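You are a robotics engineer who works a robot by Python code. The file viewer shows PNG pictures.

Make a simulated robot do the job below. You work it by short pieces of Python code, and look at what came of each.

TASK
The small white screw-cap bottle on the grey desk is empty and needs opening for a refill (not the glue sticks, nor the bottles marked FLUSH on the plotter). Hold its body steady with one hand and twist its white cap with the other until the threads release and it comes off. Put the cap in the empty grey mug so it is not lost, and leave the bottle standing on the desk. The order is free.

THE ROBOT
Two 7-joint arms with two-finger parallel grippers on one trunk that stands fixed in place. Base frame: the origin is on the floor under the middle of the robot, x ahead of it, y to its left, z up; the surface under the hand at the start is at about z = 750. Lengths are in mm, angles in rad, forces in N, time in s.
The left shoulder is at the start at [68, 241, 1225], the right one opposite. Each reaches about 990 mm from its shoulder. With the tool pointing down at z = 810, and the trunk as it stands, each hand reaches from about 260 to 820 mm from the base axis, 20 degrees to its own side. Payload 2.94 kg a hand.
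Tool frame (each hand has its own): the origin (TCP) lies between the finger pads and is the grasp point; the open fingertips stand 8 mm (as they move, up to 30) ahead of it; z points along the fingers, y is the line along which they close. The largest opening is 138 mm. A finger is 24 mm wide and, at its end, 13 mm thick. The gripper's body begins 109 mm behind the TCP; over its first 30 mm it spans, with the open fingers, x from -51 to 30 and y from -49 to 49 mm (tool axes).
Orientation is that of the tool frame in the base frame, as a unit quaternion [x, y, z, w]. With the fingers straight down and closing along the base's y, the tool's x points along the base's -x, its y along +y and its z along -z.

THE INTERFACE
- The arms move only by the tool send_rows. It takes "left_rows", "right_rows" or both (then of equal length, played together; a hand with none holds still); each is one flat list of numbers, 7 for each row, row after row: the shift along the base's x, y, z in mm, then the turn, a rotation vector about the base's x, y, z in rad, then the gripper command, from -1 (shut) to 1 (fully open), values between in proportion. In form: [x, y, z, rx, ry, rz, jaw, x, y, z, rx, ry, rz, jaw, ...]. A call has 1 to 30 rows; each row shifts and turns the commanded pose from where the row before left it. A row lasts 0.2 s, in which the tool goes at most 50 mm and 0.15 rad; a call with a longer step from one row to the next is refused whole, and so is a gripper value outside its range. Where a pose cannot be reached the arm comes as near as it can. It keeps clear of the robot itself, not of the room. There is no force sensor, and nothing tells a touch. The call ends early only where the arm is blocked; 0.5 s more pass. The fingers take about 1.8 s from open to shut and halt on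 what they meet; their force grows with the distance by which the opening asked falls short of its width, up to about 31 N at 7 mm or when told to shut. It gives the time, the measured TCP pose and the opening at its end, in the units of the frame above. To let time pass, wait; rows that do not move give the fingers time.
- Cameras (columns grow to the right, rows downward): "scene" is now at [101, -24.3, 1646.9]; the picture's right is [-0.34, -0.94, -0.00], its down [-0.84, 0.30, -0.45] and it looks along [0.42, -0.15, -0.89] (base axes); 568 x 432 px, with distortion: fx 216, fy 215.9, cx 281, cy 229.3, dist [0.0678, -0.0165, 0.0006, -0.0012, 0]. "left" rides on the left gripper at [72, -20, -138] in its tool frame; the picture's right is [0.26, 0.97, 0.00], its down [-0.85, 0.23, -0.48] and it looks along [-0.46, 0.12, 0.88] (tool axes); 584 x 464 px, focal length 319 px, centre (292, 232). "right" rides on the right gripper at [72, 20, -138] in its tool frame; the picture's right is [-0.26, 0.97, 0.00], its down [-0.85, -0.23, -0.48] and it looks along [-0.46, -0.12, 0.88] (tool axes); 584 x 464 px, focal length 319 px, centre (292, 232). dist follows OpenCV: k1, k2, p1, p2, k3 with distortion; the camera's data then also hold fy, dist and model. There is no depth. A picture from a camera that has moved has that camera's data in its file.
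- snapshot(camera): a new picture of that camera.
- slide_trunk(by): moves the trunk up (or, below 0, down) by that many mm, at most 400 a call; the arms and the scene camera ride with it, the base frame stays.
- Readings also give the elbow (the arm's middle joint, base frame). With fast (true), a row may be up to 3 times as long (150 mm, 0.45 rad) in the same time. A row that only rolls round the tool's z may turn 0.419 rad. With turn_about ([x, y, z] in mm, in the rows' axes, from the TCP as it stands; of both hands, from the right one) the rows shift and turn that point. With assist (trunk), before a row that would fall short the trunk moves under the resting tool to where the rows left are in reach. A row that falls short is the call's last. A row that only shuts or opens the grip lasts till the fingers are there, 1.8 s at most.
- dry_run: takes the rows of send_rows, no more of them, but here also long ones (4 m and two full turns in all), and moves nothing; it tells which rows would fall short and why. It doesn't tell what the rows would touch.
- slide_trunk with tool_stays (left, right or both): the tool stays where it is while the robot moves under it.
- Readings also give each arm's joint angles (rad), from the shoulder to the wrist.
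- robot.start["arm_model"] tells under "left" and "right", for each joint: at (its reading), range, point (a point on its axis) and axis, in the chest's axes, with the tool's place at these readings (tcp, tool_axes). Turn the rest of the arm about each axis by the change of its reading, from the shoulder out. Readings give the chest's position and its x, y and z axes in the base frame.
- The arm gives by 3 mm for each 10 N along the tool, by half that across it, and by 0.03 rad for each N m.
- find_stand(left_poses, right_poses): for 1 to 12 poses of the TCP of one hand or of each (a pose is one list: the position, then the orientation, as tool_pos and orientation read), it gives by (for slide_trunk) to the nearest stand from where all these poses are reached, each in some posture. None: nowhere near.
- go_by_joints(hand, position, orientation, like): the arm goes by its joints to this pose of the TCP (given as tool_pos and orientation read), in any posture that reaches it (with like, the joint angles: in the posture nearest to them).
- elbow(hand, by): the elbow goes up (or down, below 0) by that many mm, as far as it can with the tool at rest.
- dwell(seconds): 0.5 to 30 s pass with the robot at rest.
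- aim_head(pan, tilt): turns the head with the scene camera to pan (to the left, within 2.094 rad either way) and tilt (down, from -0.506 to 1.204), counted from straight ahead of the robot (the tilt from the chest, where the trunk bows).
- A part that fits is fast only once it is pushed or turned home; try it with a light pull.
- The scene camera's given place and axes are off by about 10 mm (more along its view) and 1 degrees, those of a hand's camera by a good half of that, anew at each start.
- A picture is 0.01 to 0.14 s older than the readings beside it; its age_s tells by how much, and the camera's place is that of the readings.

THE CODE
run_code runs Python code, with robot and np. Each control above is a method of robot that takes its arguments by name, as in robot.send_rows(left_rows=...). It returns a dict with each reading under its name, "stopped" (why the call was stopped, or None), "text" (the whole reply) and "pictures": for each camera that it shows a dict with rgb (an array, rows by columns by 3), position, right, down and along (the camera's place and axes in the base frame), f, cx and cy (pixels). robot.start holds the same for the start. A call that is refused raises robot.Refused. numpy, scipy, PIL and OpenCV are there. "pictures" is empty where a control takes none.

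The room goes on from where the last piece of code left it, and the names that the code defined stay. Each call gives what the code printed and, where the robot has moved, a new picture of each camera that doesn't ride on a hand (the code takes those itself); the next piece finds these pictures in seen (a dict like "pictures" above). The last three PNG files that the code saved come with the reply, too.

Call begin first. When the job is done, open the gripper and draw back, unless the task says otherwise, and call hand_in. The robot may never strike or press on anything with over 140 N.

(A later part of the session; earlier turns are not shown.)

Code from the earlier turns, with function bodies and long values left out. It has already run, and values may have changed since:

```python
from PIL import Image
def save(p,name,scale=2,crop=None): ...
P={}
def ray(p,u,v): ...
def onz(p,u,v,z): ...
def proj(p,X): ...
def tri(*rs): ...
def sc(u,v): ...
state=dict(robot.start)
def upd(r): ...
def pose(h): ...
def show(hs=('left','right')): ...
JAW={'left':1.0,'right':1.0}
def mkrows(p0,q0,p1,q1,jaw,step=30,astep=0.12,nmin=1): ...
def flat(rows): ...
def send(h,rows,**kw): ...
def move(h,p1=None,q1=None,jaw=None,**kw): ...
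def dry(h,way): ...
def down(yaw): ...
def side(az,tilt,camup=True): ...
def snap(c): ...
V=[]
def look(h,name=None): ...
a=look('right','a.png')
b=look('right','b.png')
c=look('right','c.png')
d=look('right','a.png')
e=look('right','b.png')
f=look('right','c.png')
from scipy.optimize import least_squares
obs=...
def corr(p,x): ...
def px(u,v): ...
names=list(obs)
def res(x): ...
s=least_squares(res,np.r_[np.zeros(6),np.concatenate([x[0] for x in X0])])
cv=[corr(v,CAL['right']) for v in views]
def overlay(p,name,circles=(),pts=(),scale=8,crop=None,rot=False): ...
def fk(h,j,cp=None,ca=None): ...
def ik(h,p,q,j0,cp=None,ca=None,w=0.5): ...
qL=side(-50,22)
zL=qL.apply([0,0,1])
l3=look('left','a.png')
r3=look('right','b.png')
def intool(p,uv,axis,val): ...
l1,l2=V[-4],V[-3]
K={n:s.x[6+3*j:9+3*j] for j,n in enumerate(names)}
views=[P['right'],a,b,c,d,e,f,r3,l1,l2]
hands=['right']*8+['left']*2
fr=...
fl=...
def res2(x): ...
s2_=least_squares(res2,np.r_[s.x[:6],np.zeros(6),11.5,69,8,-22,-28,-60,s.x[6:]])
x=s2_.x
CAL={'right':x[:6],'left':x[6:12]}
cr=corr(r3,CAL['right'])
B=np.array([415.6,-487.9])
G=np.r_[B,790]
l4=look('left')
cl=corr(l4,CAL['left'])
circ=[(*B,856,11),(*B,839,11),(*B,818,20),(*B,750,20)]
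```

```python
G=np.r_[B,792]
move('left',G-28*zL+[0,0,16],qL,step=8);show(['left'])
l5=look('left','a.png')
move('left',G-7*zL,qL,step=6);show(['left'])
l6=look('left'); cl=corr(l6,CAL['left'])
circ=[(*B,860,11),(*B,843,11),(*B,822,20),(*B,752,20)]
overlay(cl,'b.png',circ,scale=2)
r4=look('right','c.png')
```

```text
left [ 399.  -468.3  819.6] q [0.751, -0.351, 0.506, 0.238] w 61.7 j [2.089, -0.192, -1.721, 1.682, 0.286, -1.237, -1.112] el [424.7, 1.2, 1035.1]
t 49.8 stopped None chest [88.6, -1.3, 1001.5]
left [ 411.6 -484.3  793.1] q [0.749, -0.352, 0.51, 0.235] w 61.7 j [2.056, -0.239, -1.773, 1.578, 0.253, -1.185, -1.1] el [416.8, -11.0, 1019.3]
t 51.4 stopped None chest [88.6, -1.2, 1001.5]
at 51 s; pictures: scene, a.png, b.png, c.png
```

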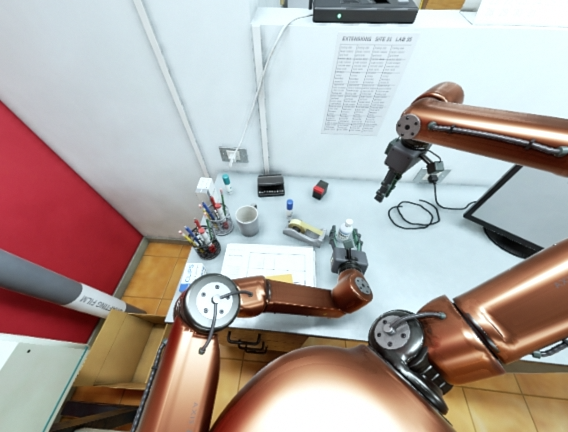

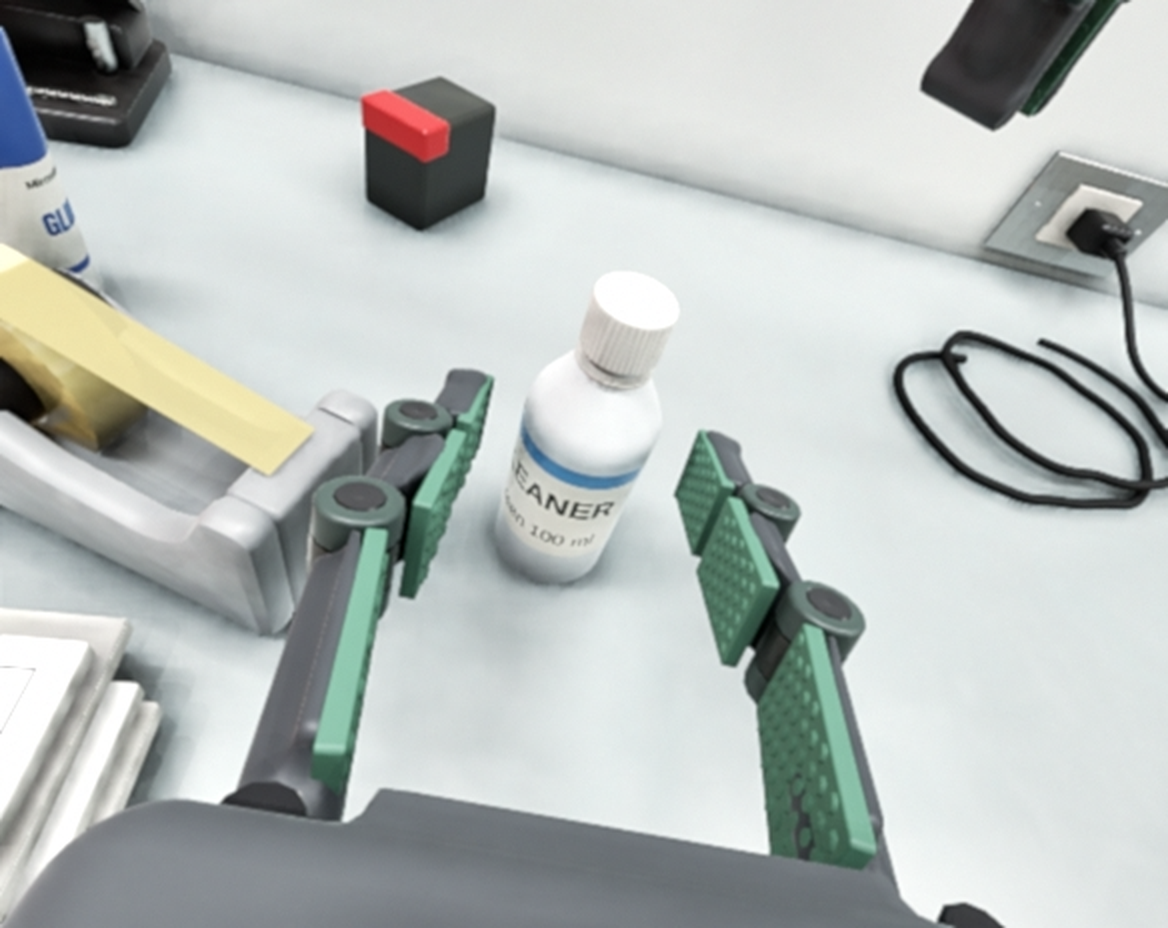

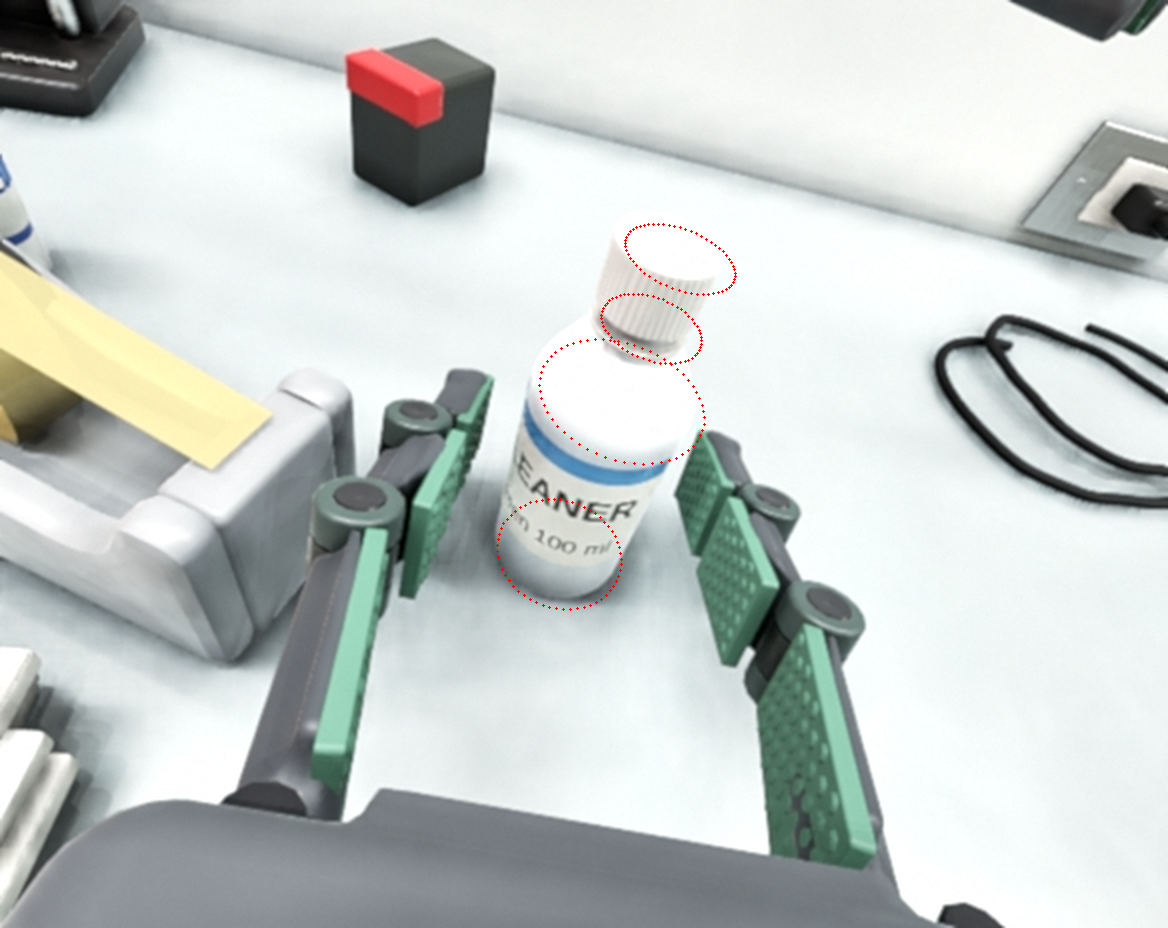

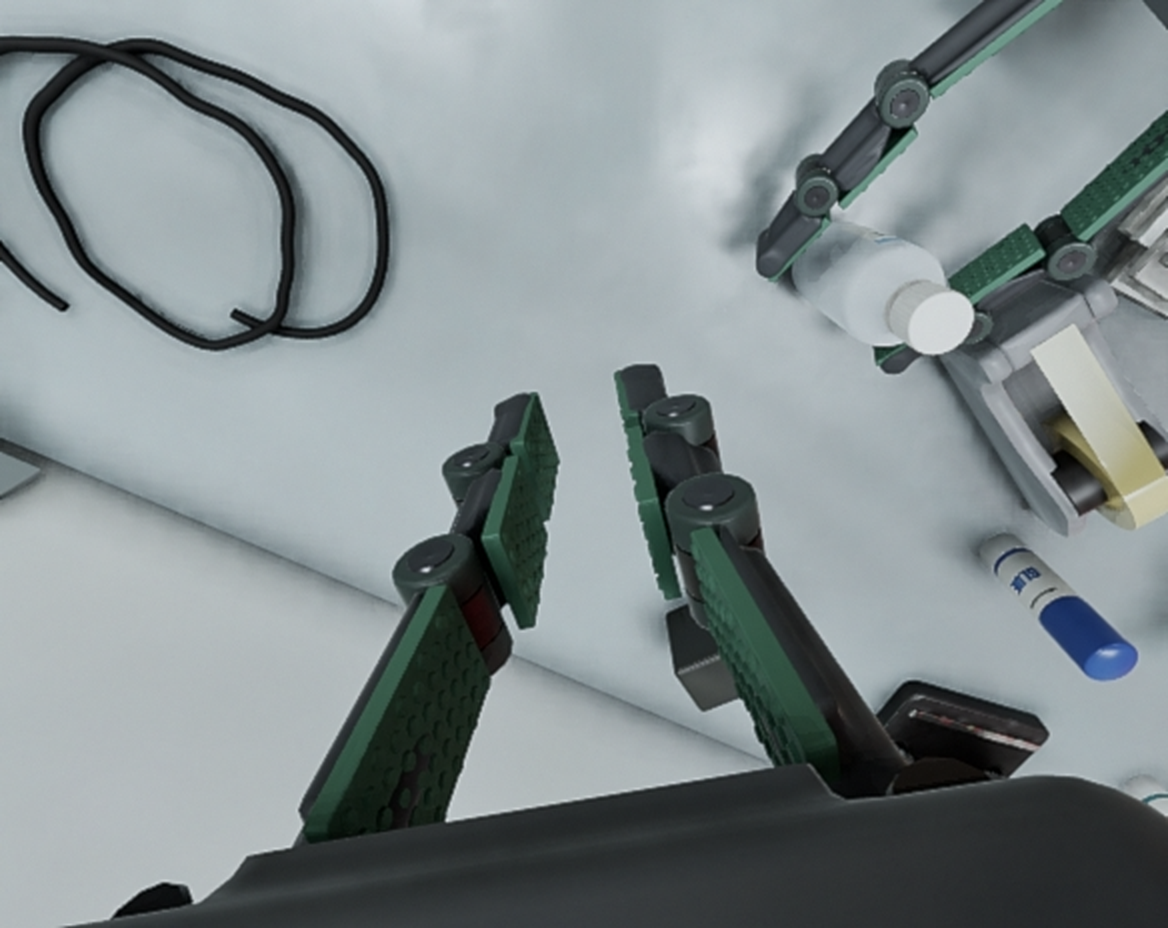

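```python
def jw_(w): return w/69-1
for w in (50,44,40,36):
    send('left',[[0,0,0,0,0,0,jw_(w)]]);print(w,state['left_grip_width'])
send('left',[[0,0,0,0,0,0,-1]]+[[0,0,0,0,0,0,-1]]*2);show(['left'])
l7=look('left','a.png');r5=look('right','b.png')
```

```text
50 49.9
44 44.0
40 40.1
36 39.1
left [ 410.3 -482.1  793.5] q [0.751, -0.351, 0.509, 0.232] w 39.1 j [2.056, -0.243, -1.768, 1.578, 0.262, -1.19, -1.103] el [414.9, -7.4, 1017.1]
t 55.6 stopped None chest [88.5, -1.2, 1001.5]
at 56 s; pictures: scene, a.png, b.png
```

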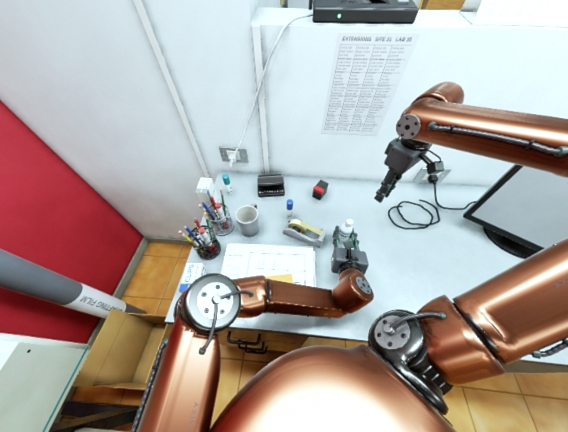

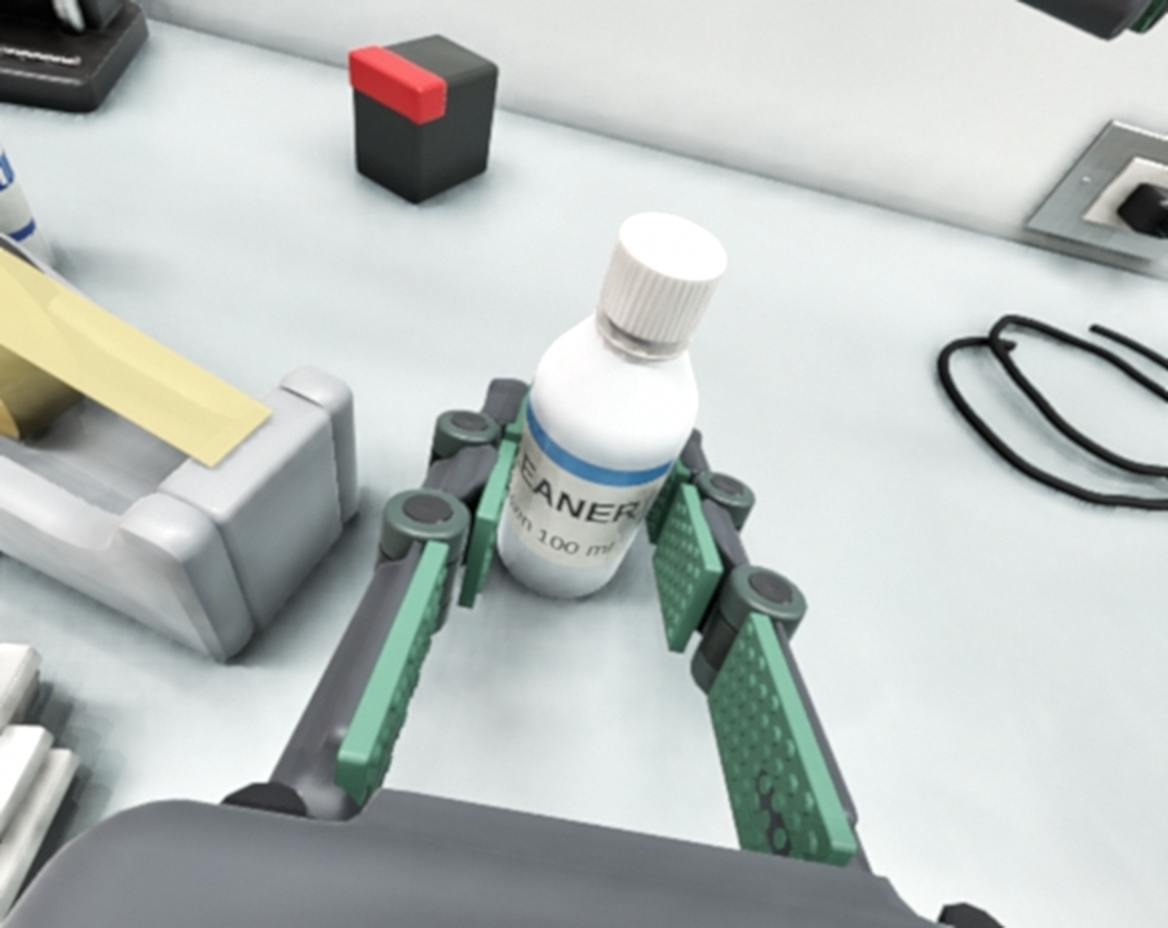

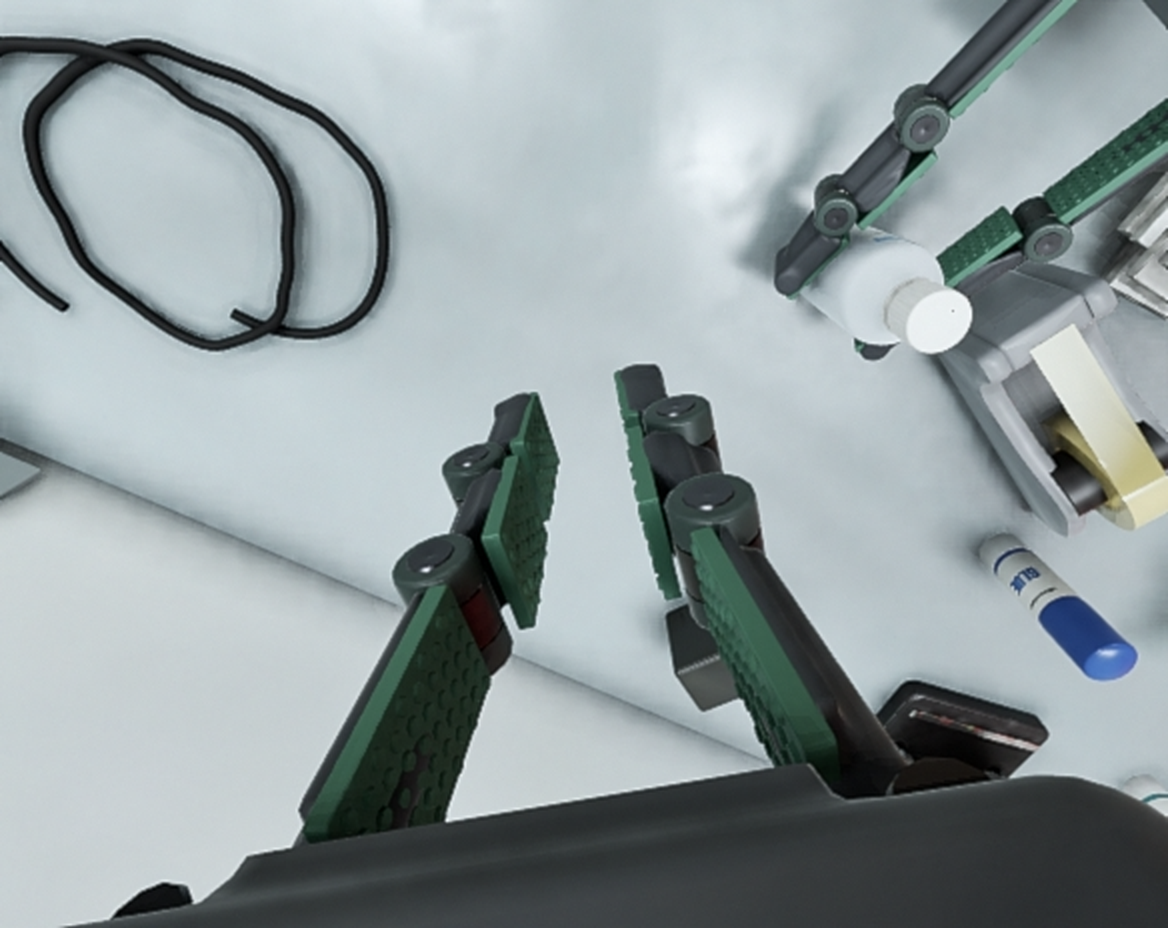

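```python
send('right',[[0,0,0,0,0,0,jw_(44)]])
print(dry('right',[(np.r_[B,935],down(-60)),(np.r_[B,925],down(-120)),(np.r_[B,871],down(-120))])['text'])
move('right',np.r_[B,935],down(-60),step=15)
move('right',np.r_[B,915],down(-120),step=10);show()
l8=look('left','a.png');r6=look('right')
overlay(corr(r6,CAL['right']),'b.png',[(*B,860,11)],scale=2)
```

```text
every row is in reach
left [ 410.8 -482.6  792.4] q [0.752, -0.351, 0.508, 0.232] w 39.1 j [2.053, -0.243, -1.772, 1.574, 0.262, -1.185, -1.103] el [413.8, -11.6, 1021.5]
right [ 417.3 -487.5  913.6] q [0.866, 0.501, -0.002, -0.002] w 43.9 j [0.888, 2.382, -0.576, 2.264, 2.243, -1.309, 2.471] el [68.3, -528.3, 1242.7]
t 60.9 stopped None chest [88.7, -0.9, 1004.4]
at 61 s; pictures: scene, a.png, b.png
```

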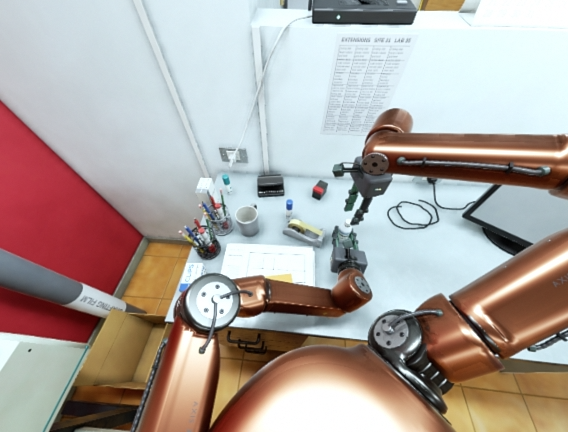

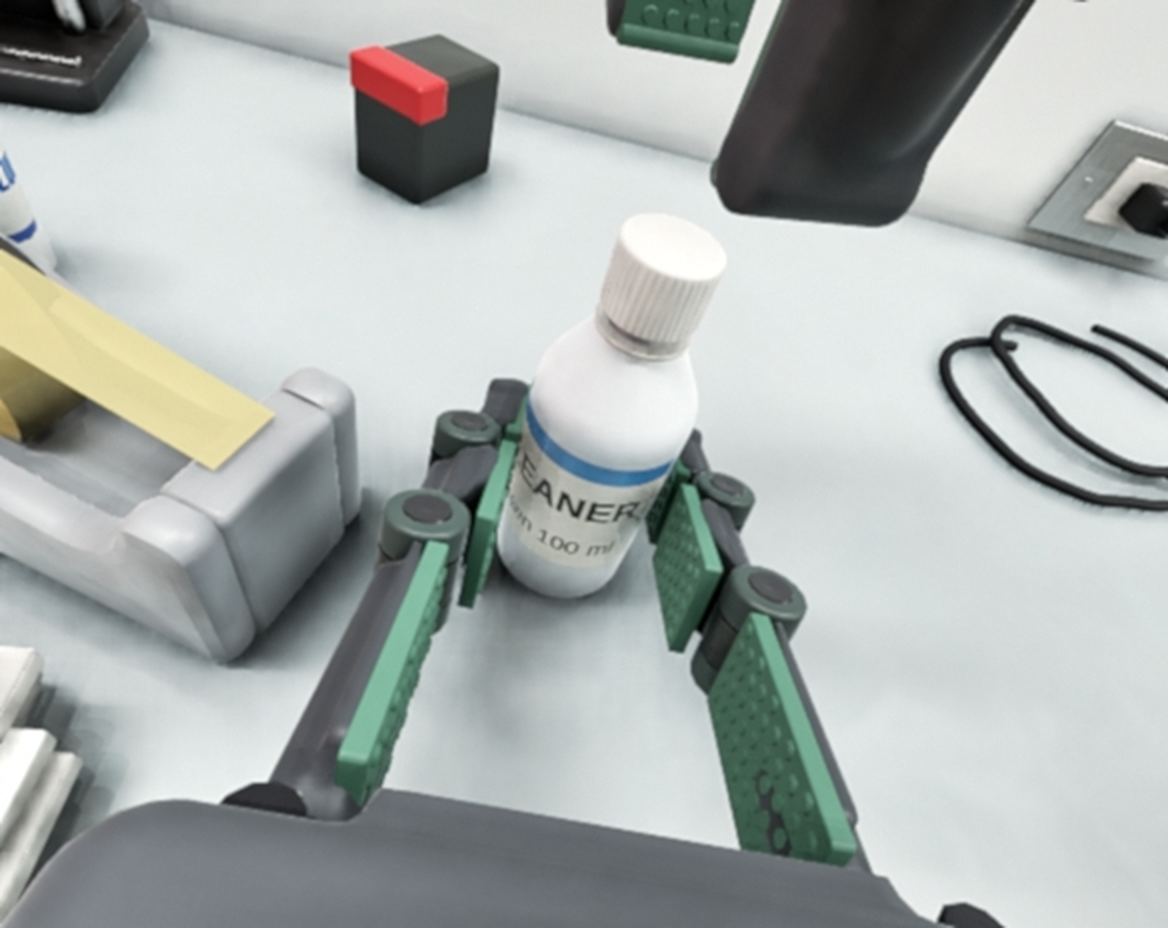

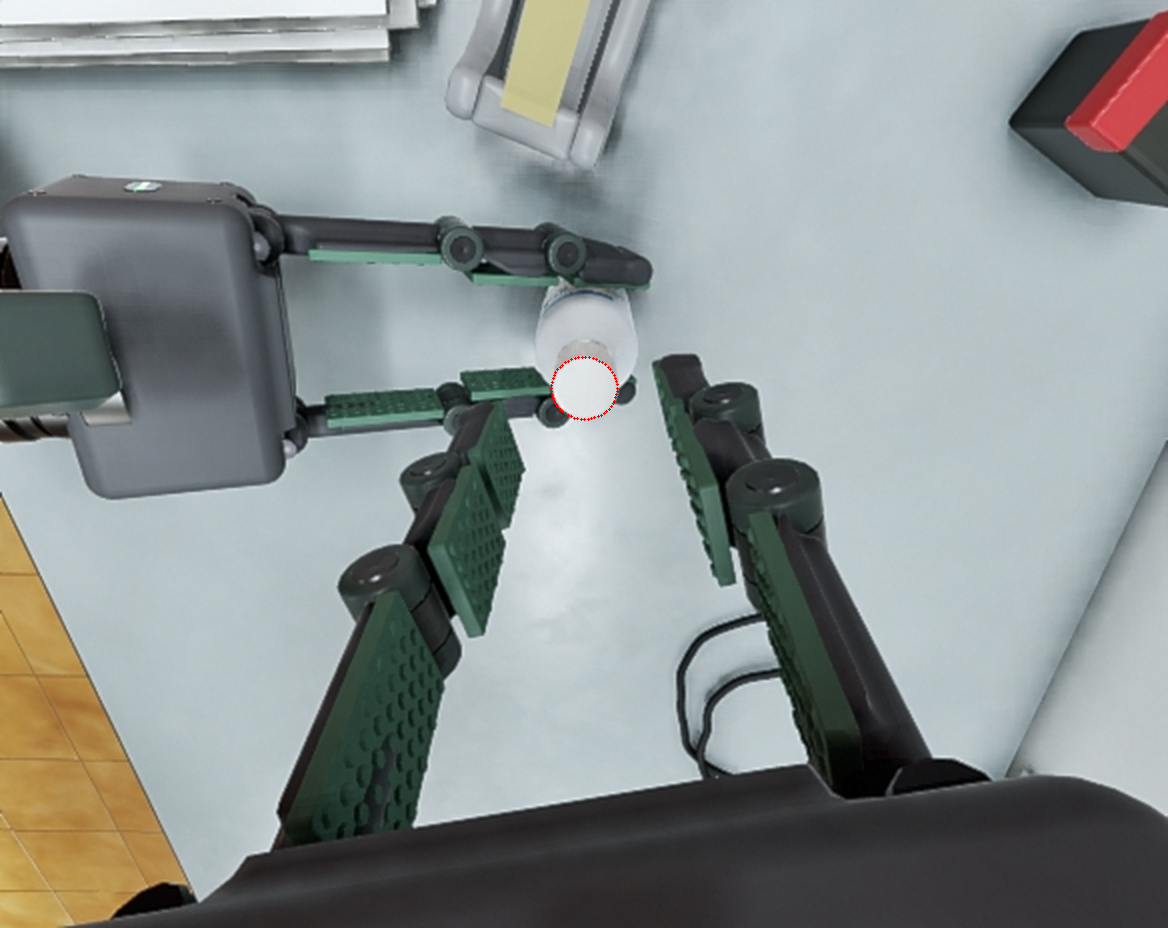

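```python
def vert(p,uv,xy):
    o,d=ray(p,*px(*uv)); t=np.dot(np.array(xy)-o[:2],d[:2])/np.dot(d[:2],d[:2]); X=o+t*d
    return X
cl=corr(l8,CAL['left']);pt,qt=pose('right')
print('cap top',vert(cl,(672,247),B),'cap bottom front',vert(cl,(640,338),B-11*zL[:2]/np.linalg.norm(zL[:2])))
for uv,sx in(((616,42),1),((738,62),-1)):
    X=pt+qt.apply([sx*11.3,22,25]);print(X,vert(cl,uv,X[:2]))
move('right',np.r_[B,895],down(-50),step=6);show(['right'])
l9=look('left','a.png');r7=look('right')
overlay(corr(r7,CAL['right']),'b.png',[(*B,860,11)],scale=2)
```

```text
cap top [ 417.5 -486.8  861.2] cap bottom front [ 411.6 -477.7  847.1]
[ 441.9 -488.6  888.5] [ 443.3 -487.4  885.6]
[ 430.6 -508.2  888.5] [ 431.  -508.   886.3]
right [ 412.9 -487.5  897.4] q [0.423, 0.906, 0.002, 0.003] w 43.9 j [1.082, 2.313, -0.744, 2.318, 2.143, -1.346, 1.321] el [66.9, -551.8, 1209.1]
t 63.6 stopped None chest [88.9, 0.2, 1002.5]
at 64 s; pictures: scene, a.png, b.png
```

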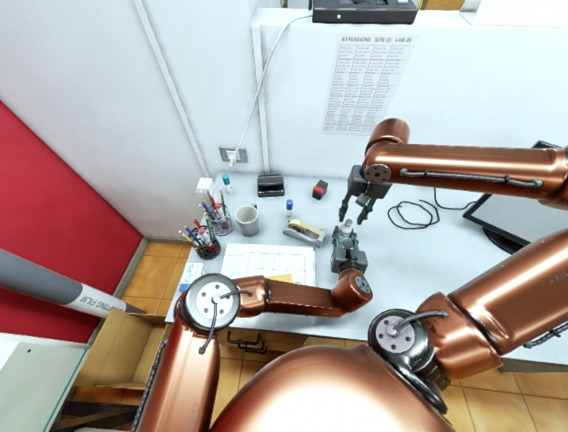

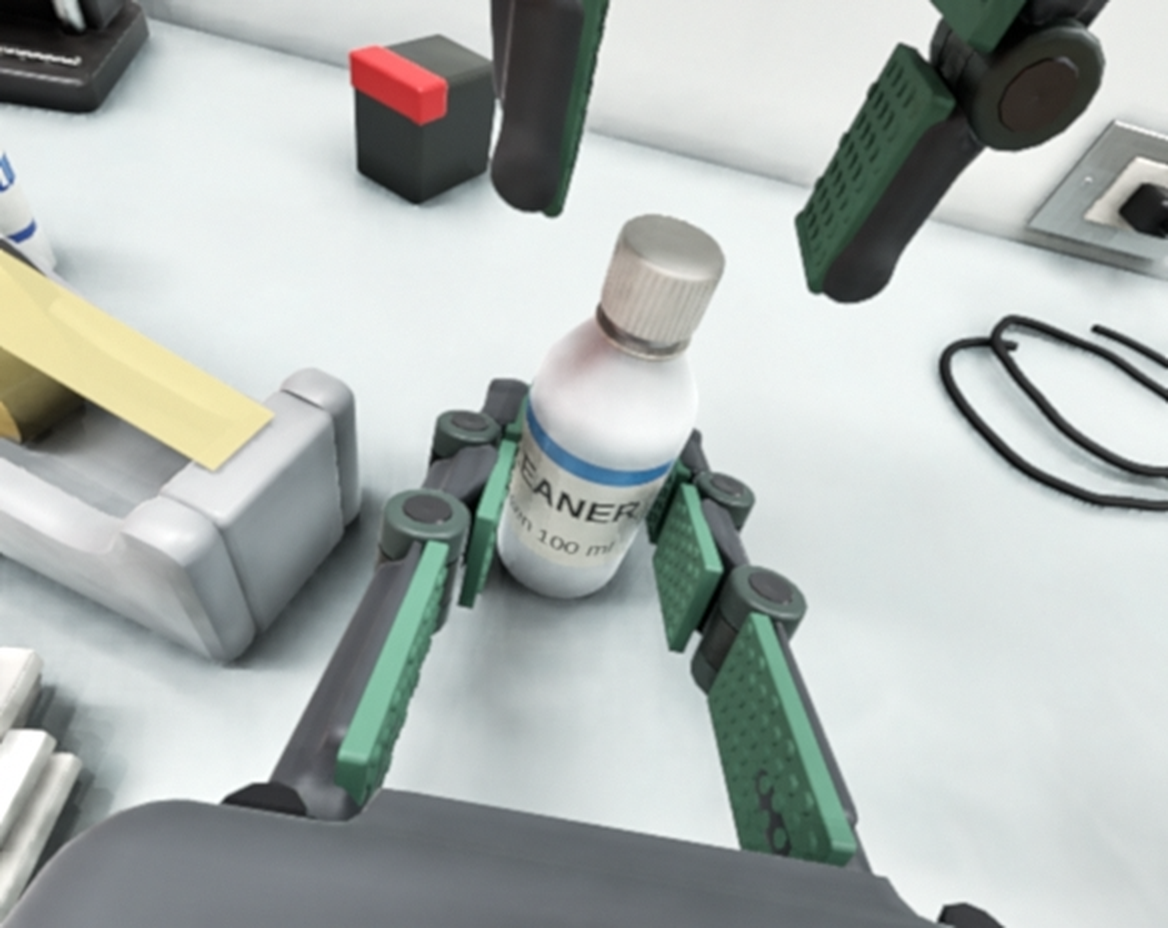

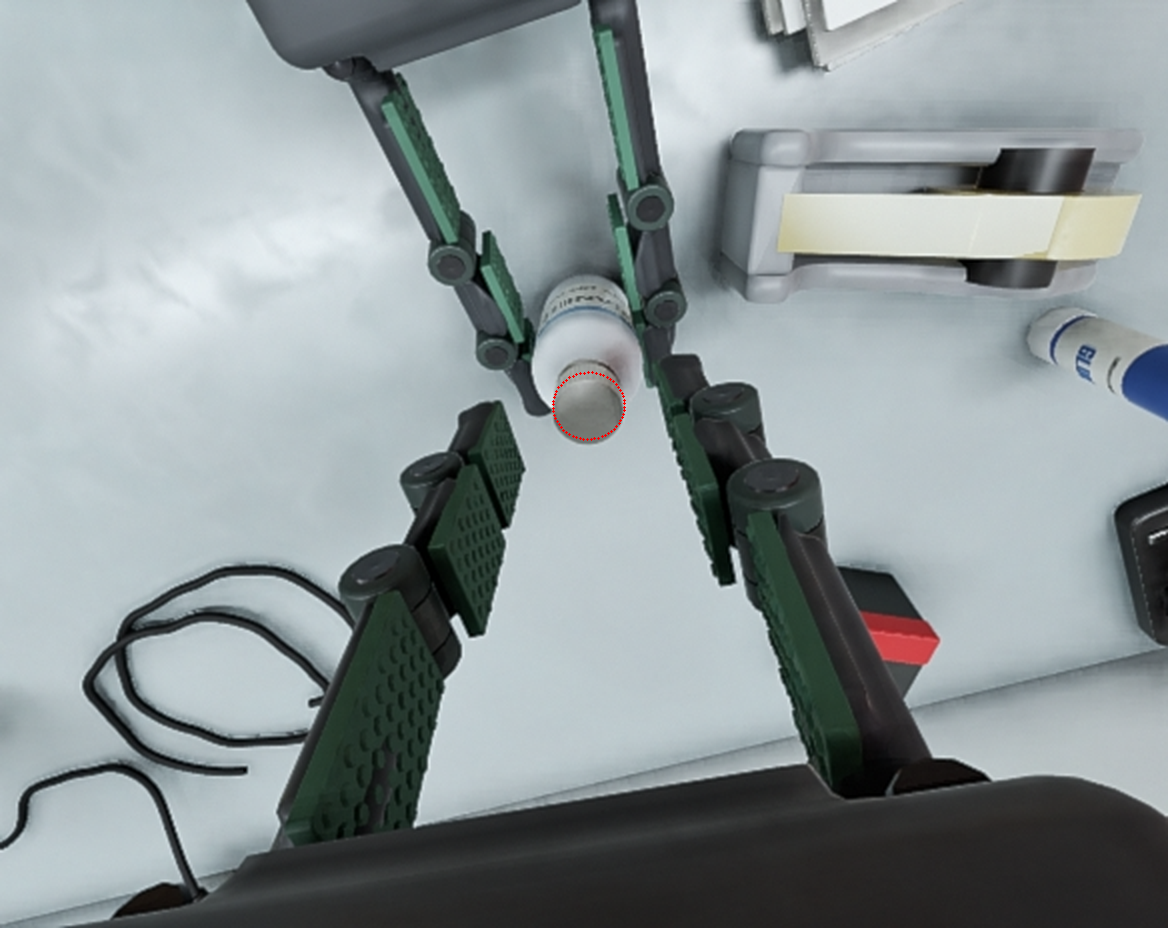

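```python
def settle(h,p,q,n=2,g=0.7):
    for i in range(n):
        p0,q0=pose(h); dp=np.array(p)-p0; rv=(q*q0.inv()).as_rotvec()
        if np.linalg.norm(dp)<0.8 and np.linalg.norm(rv)<0.006: break
        send(h,[list(g*dp)+list(g*rv)+[JAW[h]],[0]*6+[JAW[h]]])
move('right',np.r_[B,895],down(-130),step=6)
move('right',np.r_[B,874],down(-130),step=5);show(['right'])
settle('right',np.r_[B,874],down(-130));show()
l10=look('left','a.png');r8=look('right')
overlay(corr(r8,CAL['right']),'b.png',[(*B,860,11)],scale=5,crop=(200,130,400,300))
```

```text
right [ 414.6 -488.9  874.6] q [0.906, 0.422, 0.002, 0.001] w 43.9 j [0.833, 2.384, -0.634, 2.325, 2.178, -1.182, 2.665] el [77.8, -530.6, 1246.5]
t 67.6 stopped None chest [88.7, -0.9, 1004.4]
left [ 410.7 -482.6  792.5] q [0.752, -0.351, 0.508, 0.232] w 39.1 j [2.053, -0.243, -1.772, 1.574, 0.262, -1.185, -1.103] el [413.8, -11.6, 1021.5]
right [ 416.2 -486.5  872.9] q [0.907, 0.421, 0.002, 0.001] w 43.9 j [0.829, 2.379, -0.63, 2.328, 2.173, -1.178, 2.674] el [74.2, -529.5, 1244.6]
t 69.1 stopped None chest [88.6, -0.8, 1004.5]
at 69 s; pictures: scene, a.png, b.png
```

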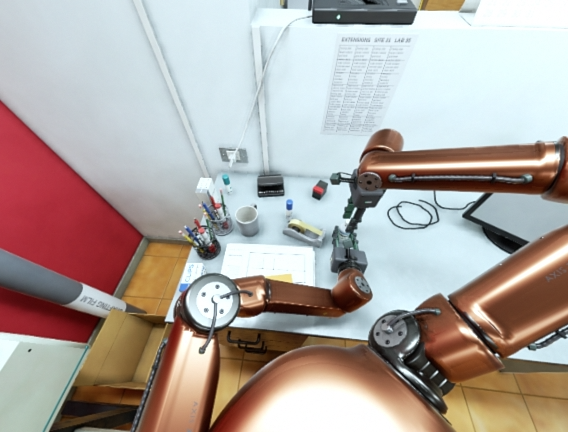

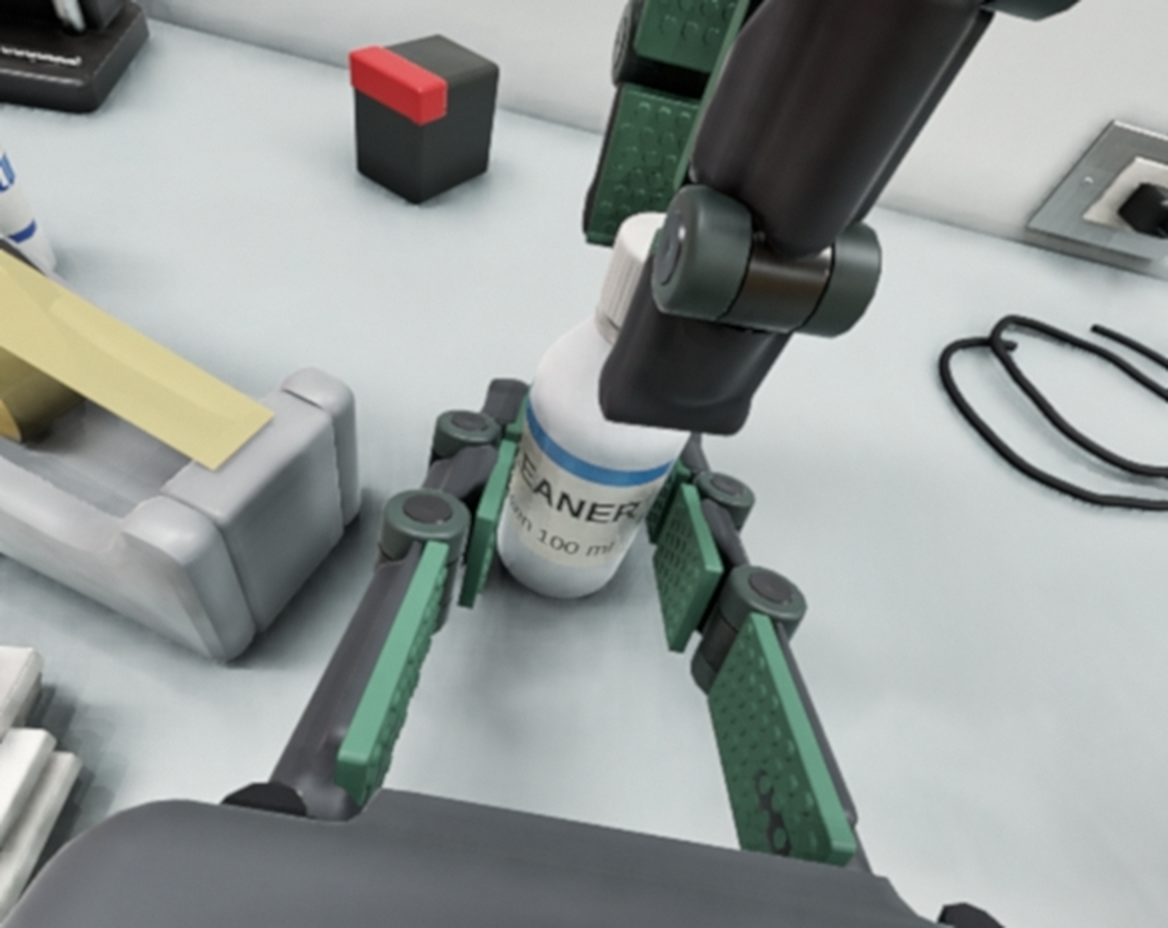

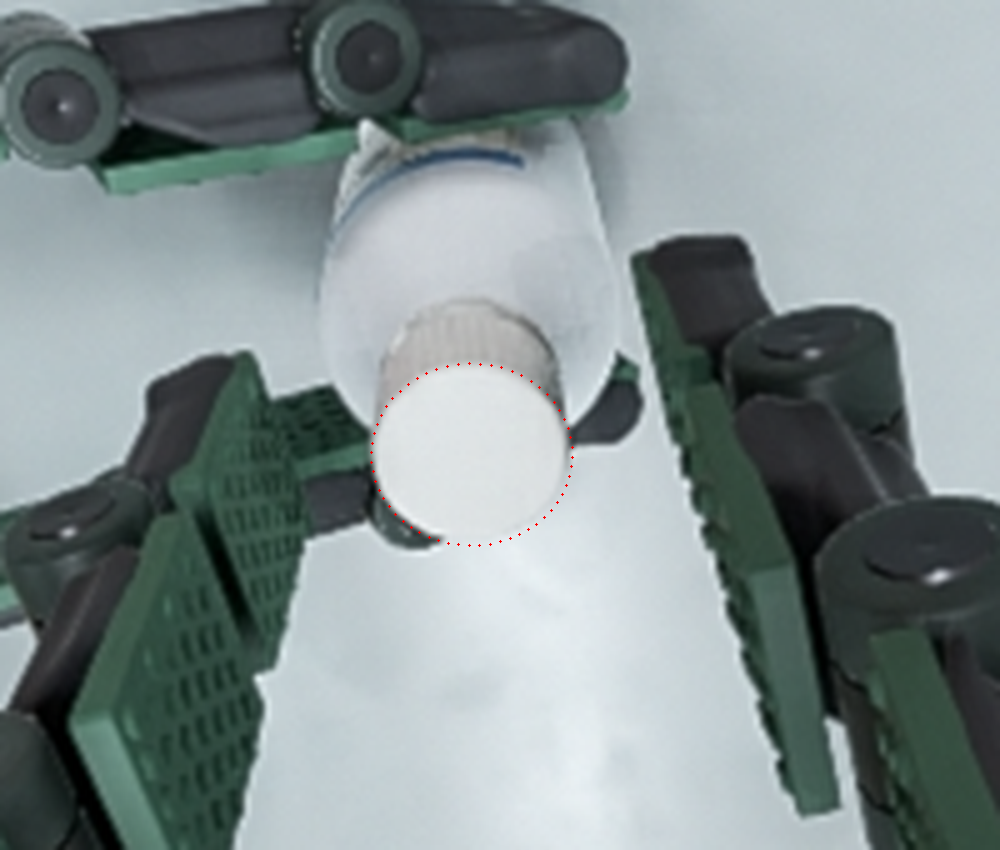

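```python
send('right',[[-0.3,-0.7,0.3,0,0,0,jw_(32)]])
for w in (26,22,18):
    send('right',[[0,0,0,0,0,0,jw_(w)]]);print(w,state['right_grip_width'])
send('right',[[0,0,0,0,0,0,-1]]*3);show()
l11=look('left');r9=look('right')
n=8
send('right',[[0,0,0.3/n,0,0,np.radians(60)/n,-1]]*n);show()
l12=look('left');r10=look('right')
def pair(ps,name,crop,scale):
    ims=[Image.fromarray(p['rgb']).crop(crop) for p in ps]
    ims=[i.resize((int(i.width*scale),int(i.height*scale)),Image.LANCZOS) for i in ims]
    W=Image.new('RGB',(sum(i.width for i in ims),ims[0].height))
    for k,i in enumerate(ims):W.paste(i,(k*ims[0].width,0))
    W.save(name)
pair([l11,l12],'a.png',(220,60,420,320),3.5);pair([r9,r10],'b.png',(220,130,370,300),4.5)
```

```text
26 26.2
22 22.1
18 21.4
left [ 410.5 -482.5  792.4] q [0.751, -0.351, 0.508, 0.232] w 39.1 j [2.053, -0.243, -1.772, 1.574, 0.262, -1.185, -1.103] el [413.8, -11.6, 1021.5]
right [ 415.4 -488.7  874.7] q [0.905, 0.426, -0.002, 0.001] w 21.4 j [0.826, 2.375, -0.625, 2.323, 2.173, -1.189, 2.663] el [76.4, -533.8, 1246.6]
t 72.6 stopped None chest [88.6, -0.8, 1004.5]
left [ 410.5 -482.3  792.3] q [0.752, -0.351, 0.507, 0.233] w 39.1 j [2.053, -0.243, -1.772, 1.574, 0.262, -1.187, -1.101] el [413.8, -11.6, 1021.5]
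right [ 415.3 -487.4  874.3] q [0.57, 0.822, -0.001, 0.001] w 21.4 j [0.984, 2.316, -0.728, 2.337, 2.114, -1.264, 1.663] el [71.3, -549.3, 1220.7]
t 74.7 stopped None chest [88.5, -0.7, 1004.5]
at 75 s; pictures: scene, a.png, b.png
```

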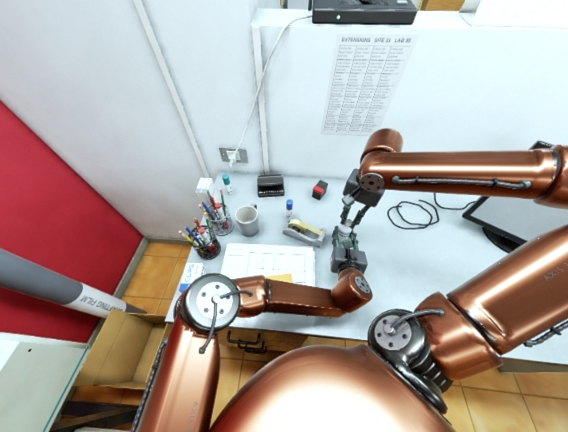

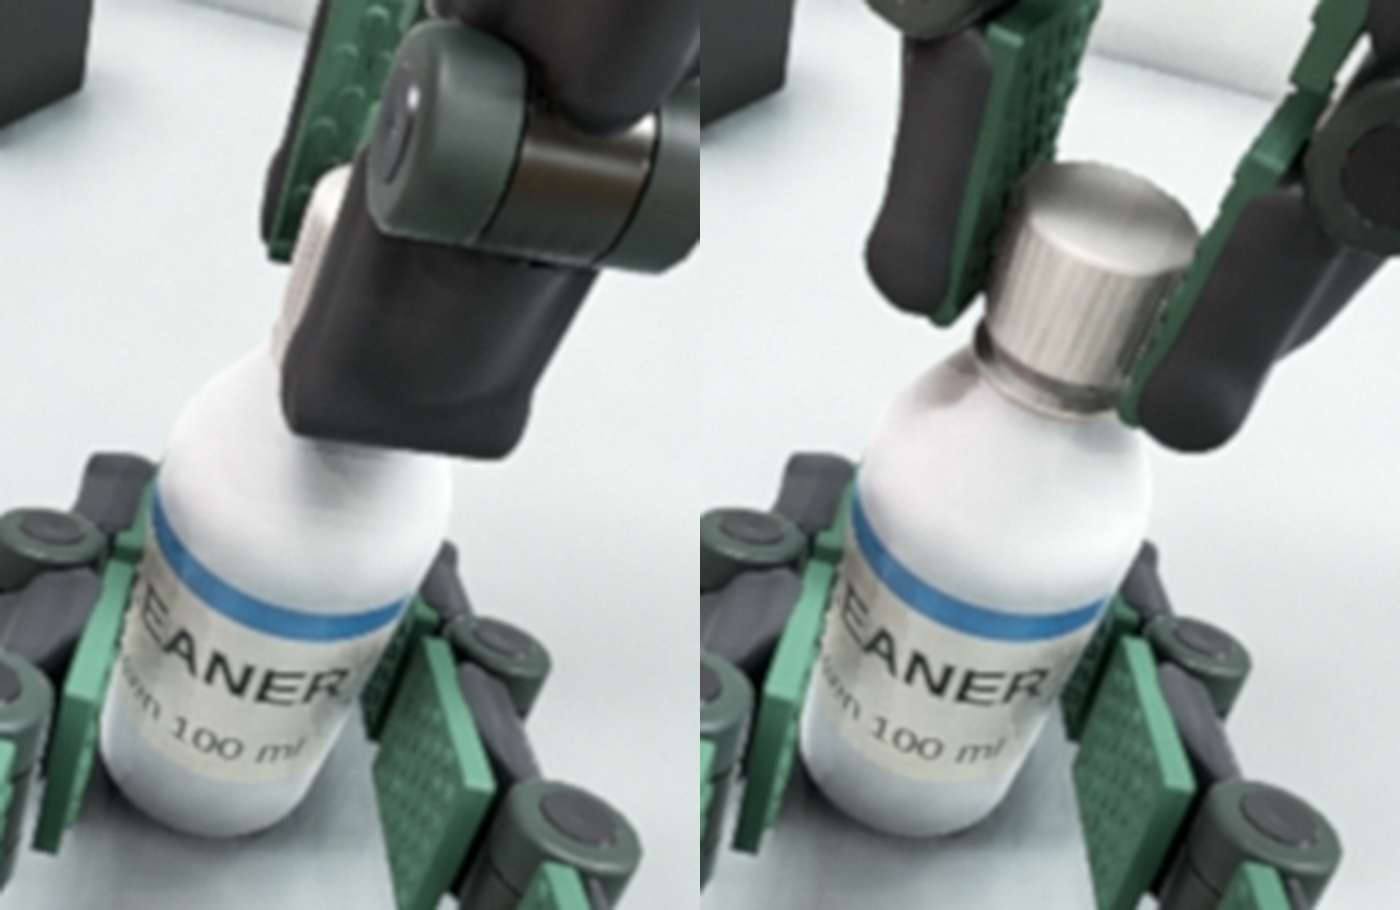

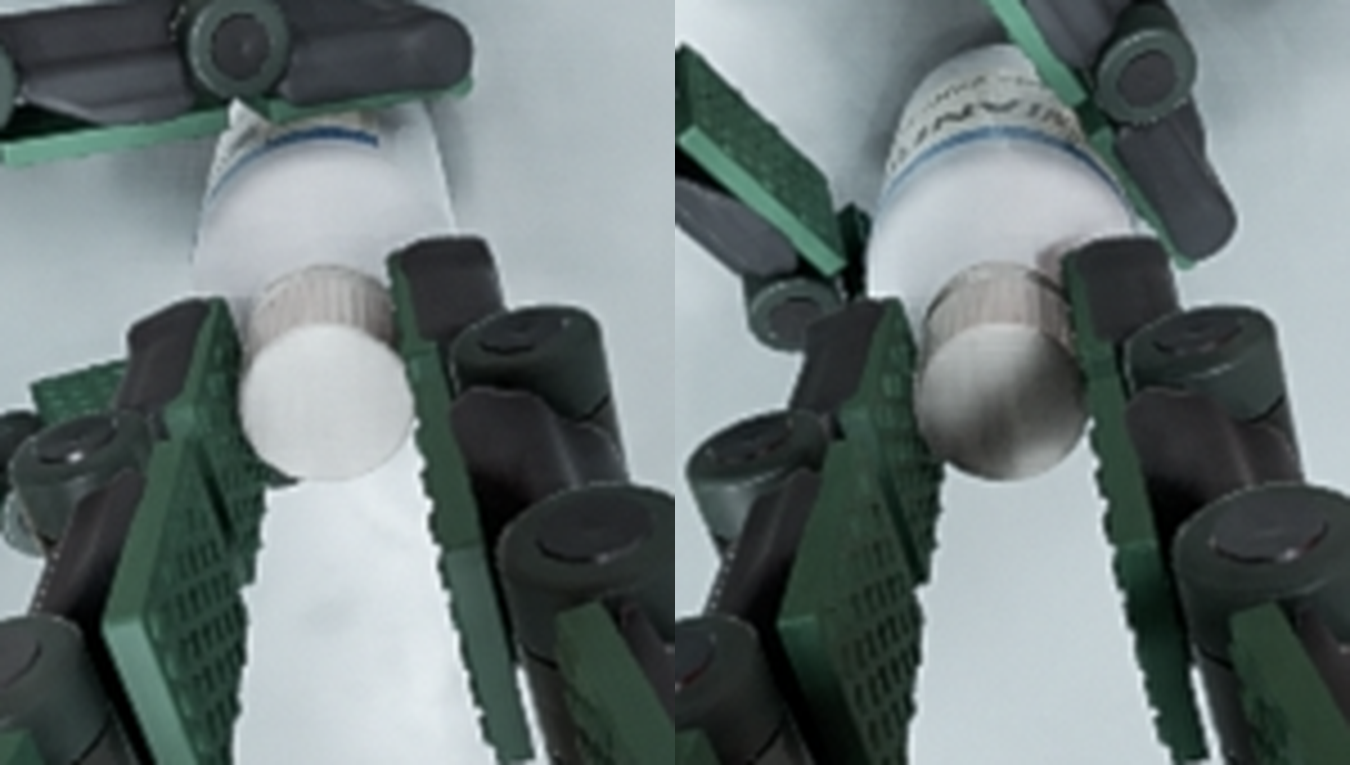

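```python
def twist(deg,rise):
    n=int(np.ceil(abs(np.radians(deg))/0.14))
    rows=[[0,0,rise/n,0,0,np.radians(deg)/n,JAW['right']]]*n
    t=robot.dry_run(right_rows=flat(rows))['text']
    if 'every row' not in t: print(t);return False
    send('right',rows);show();return True
twist(100,0.8);l13=look('left');r11=look('right')
twist(100,0.8);l14=look('left');r12=look('right')
pair([l13,l14],'a.png',(220,60,420,320),3.5);pair([r11,r12],'b.png',(220,130,370,300),4.5)
```

```text
left [ 410.5 -482.5  792.3] q [0.751, -0.349, 0.509, 0.235] w 39.1 j [2.049, -0.244, -1.773, 1.573, 0.258, -1.189, -1.098] el [415.7, -9.6, 1020.2]
right [ 416.8 -489.3  875.3] q [-0.26, 0.966, 0.002, 0.002] w 21.4 j [1.178, 2.265, -0.867, 2.346, 2.07, -1.342, -0.038] el [67.5, -565.5, 1195.5]
t 77.6 stopped None chest [88.6, -0.6, 1004.5]
left [ 410.4 -482.8  792.3] q [0.752, -0.348, 0.51, 0.233] w 39.1 j [2.051, -0.244, -1.773, 1.573, 0.257, -1.189, -1.098] el [415.7, -9.6, 1020.2]
right [ 413.8 -488.8  876.7] q [0.907, -0.42, -0.002, 0.0] w 21.4 j [1.344, 2.229, -0.991, 2.349, 2.037, -1.414, -1.758] el [72.2, -574.6, 1173.4]
t 80.8 stopped None chest [88.5, -0.7, 1004.4]
at 81 s; pictures: scene, a.png, b.png
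```

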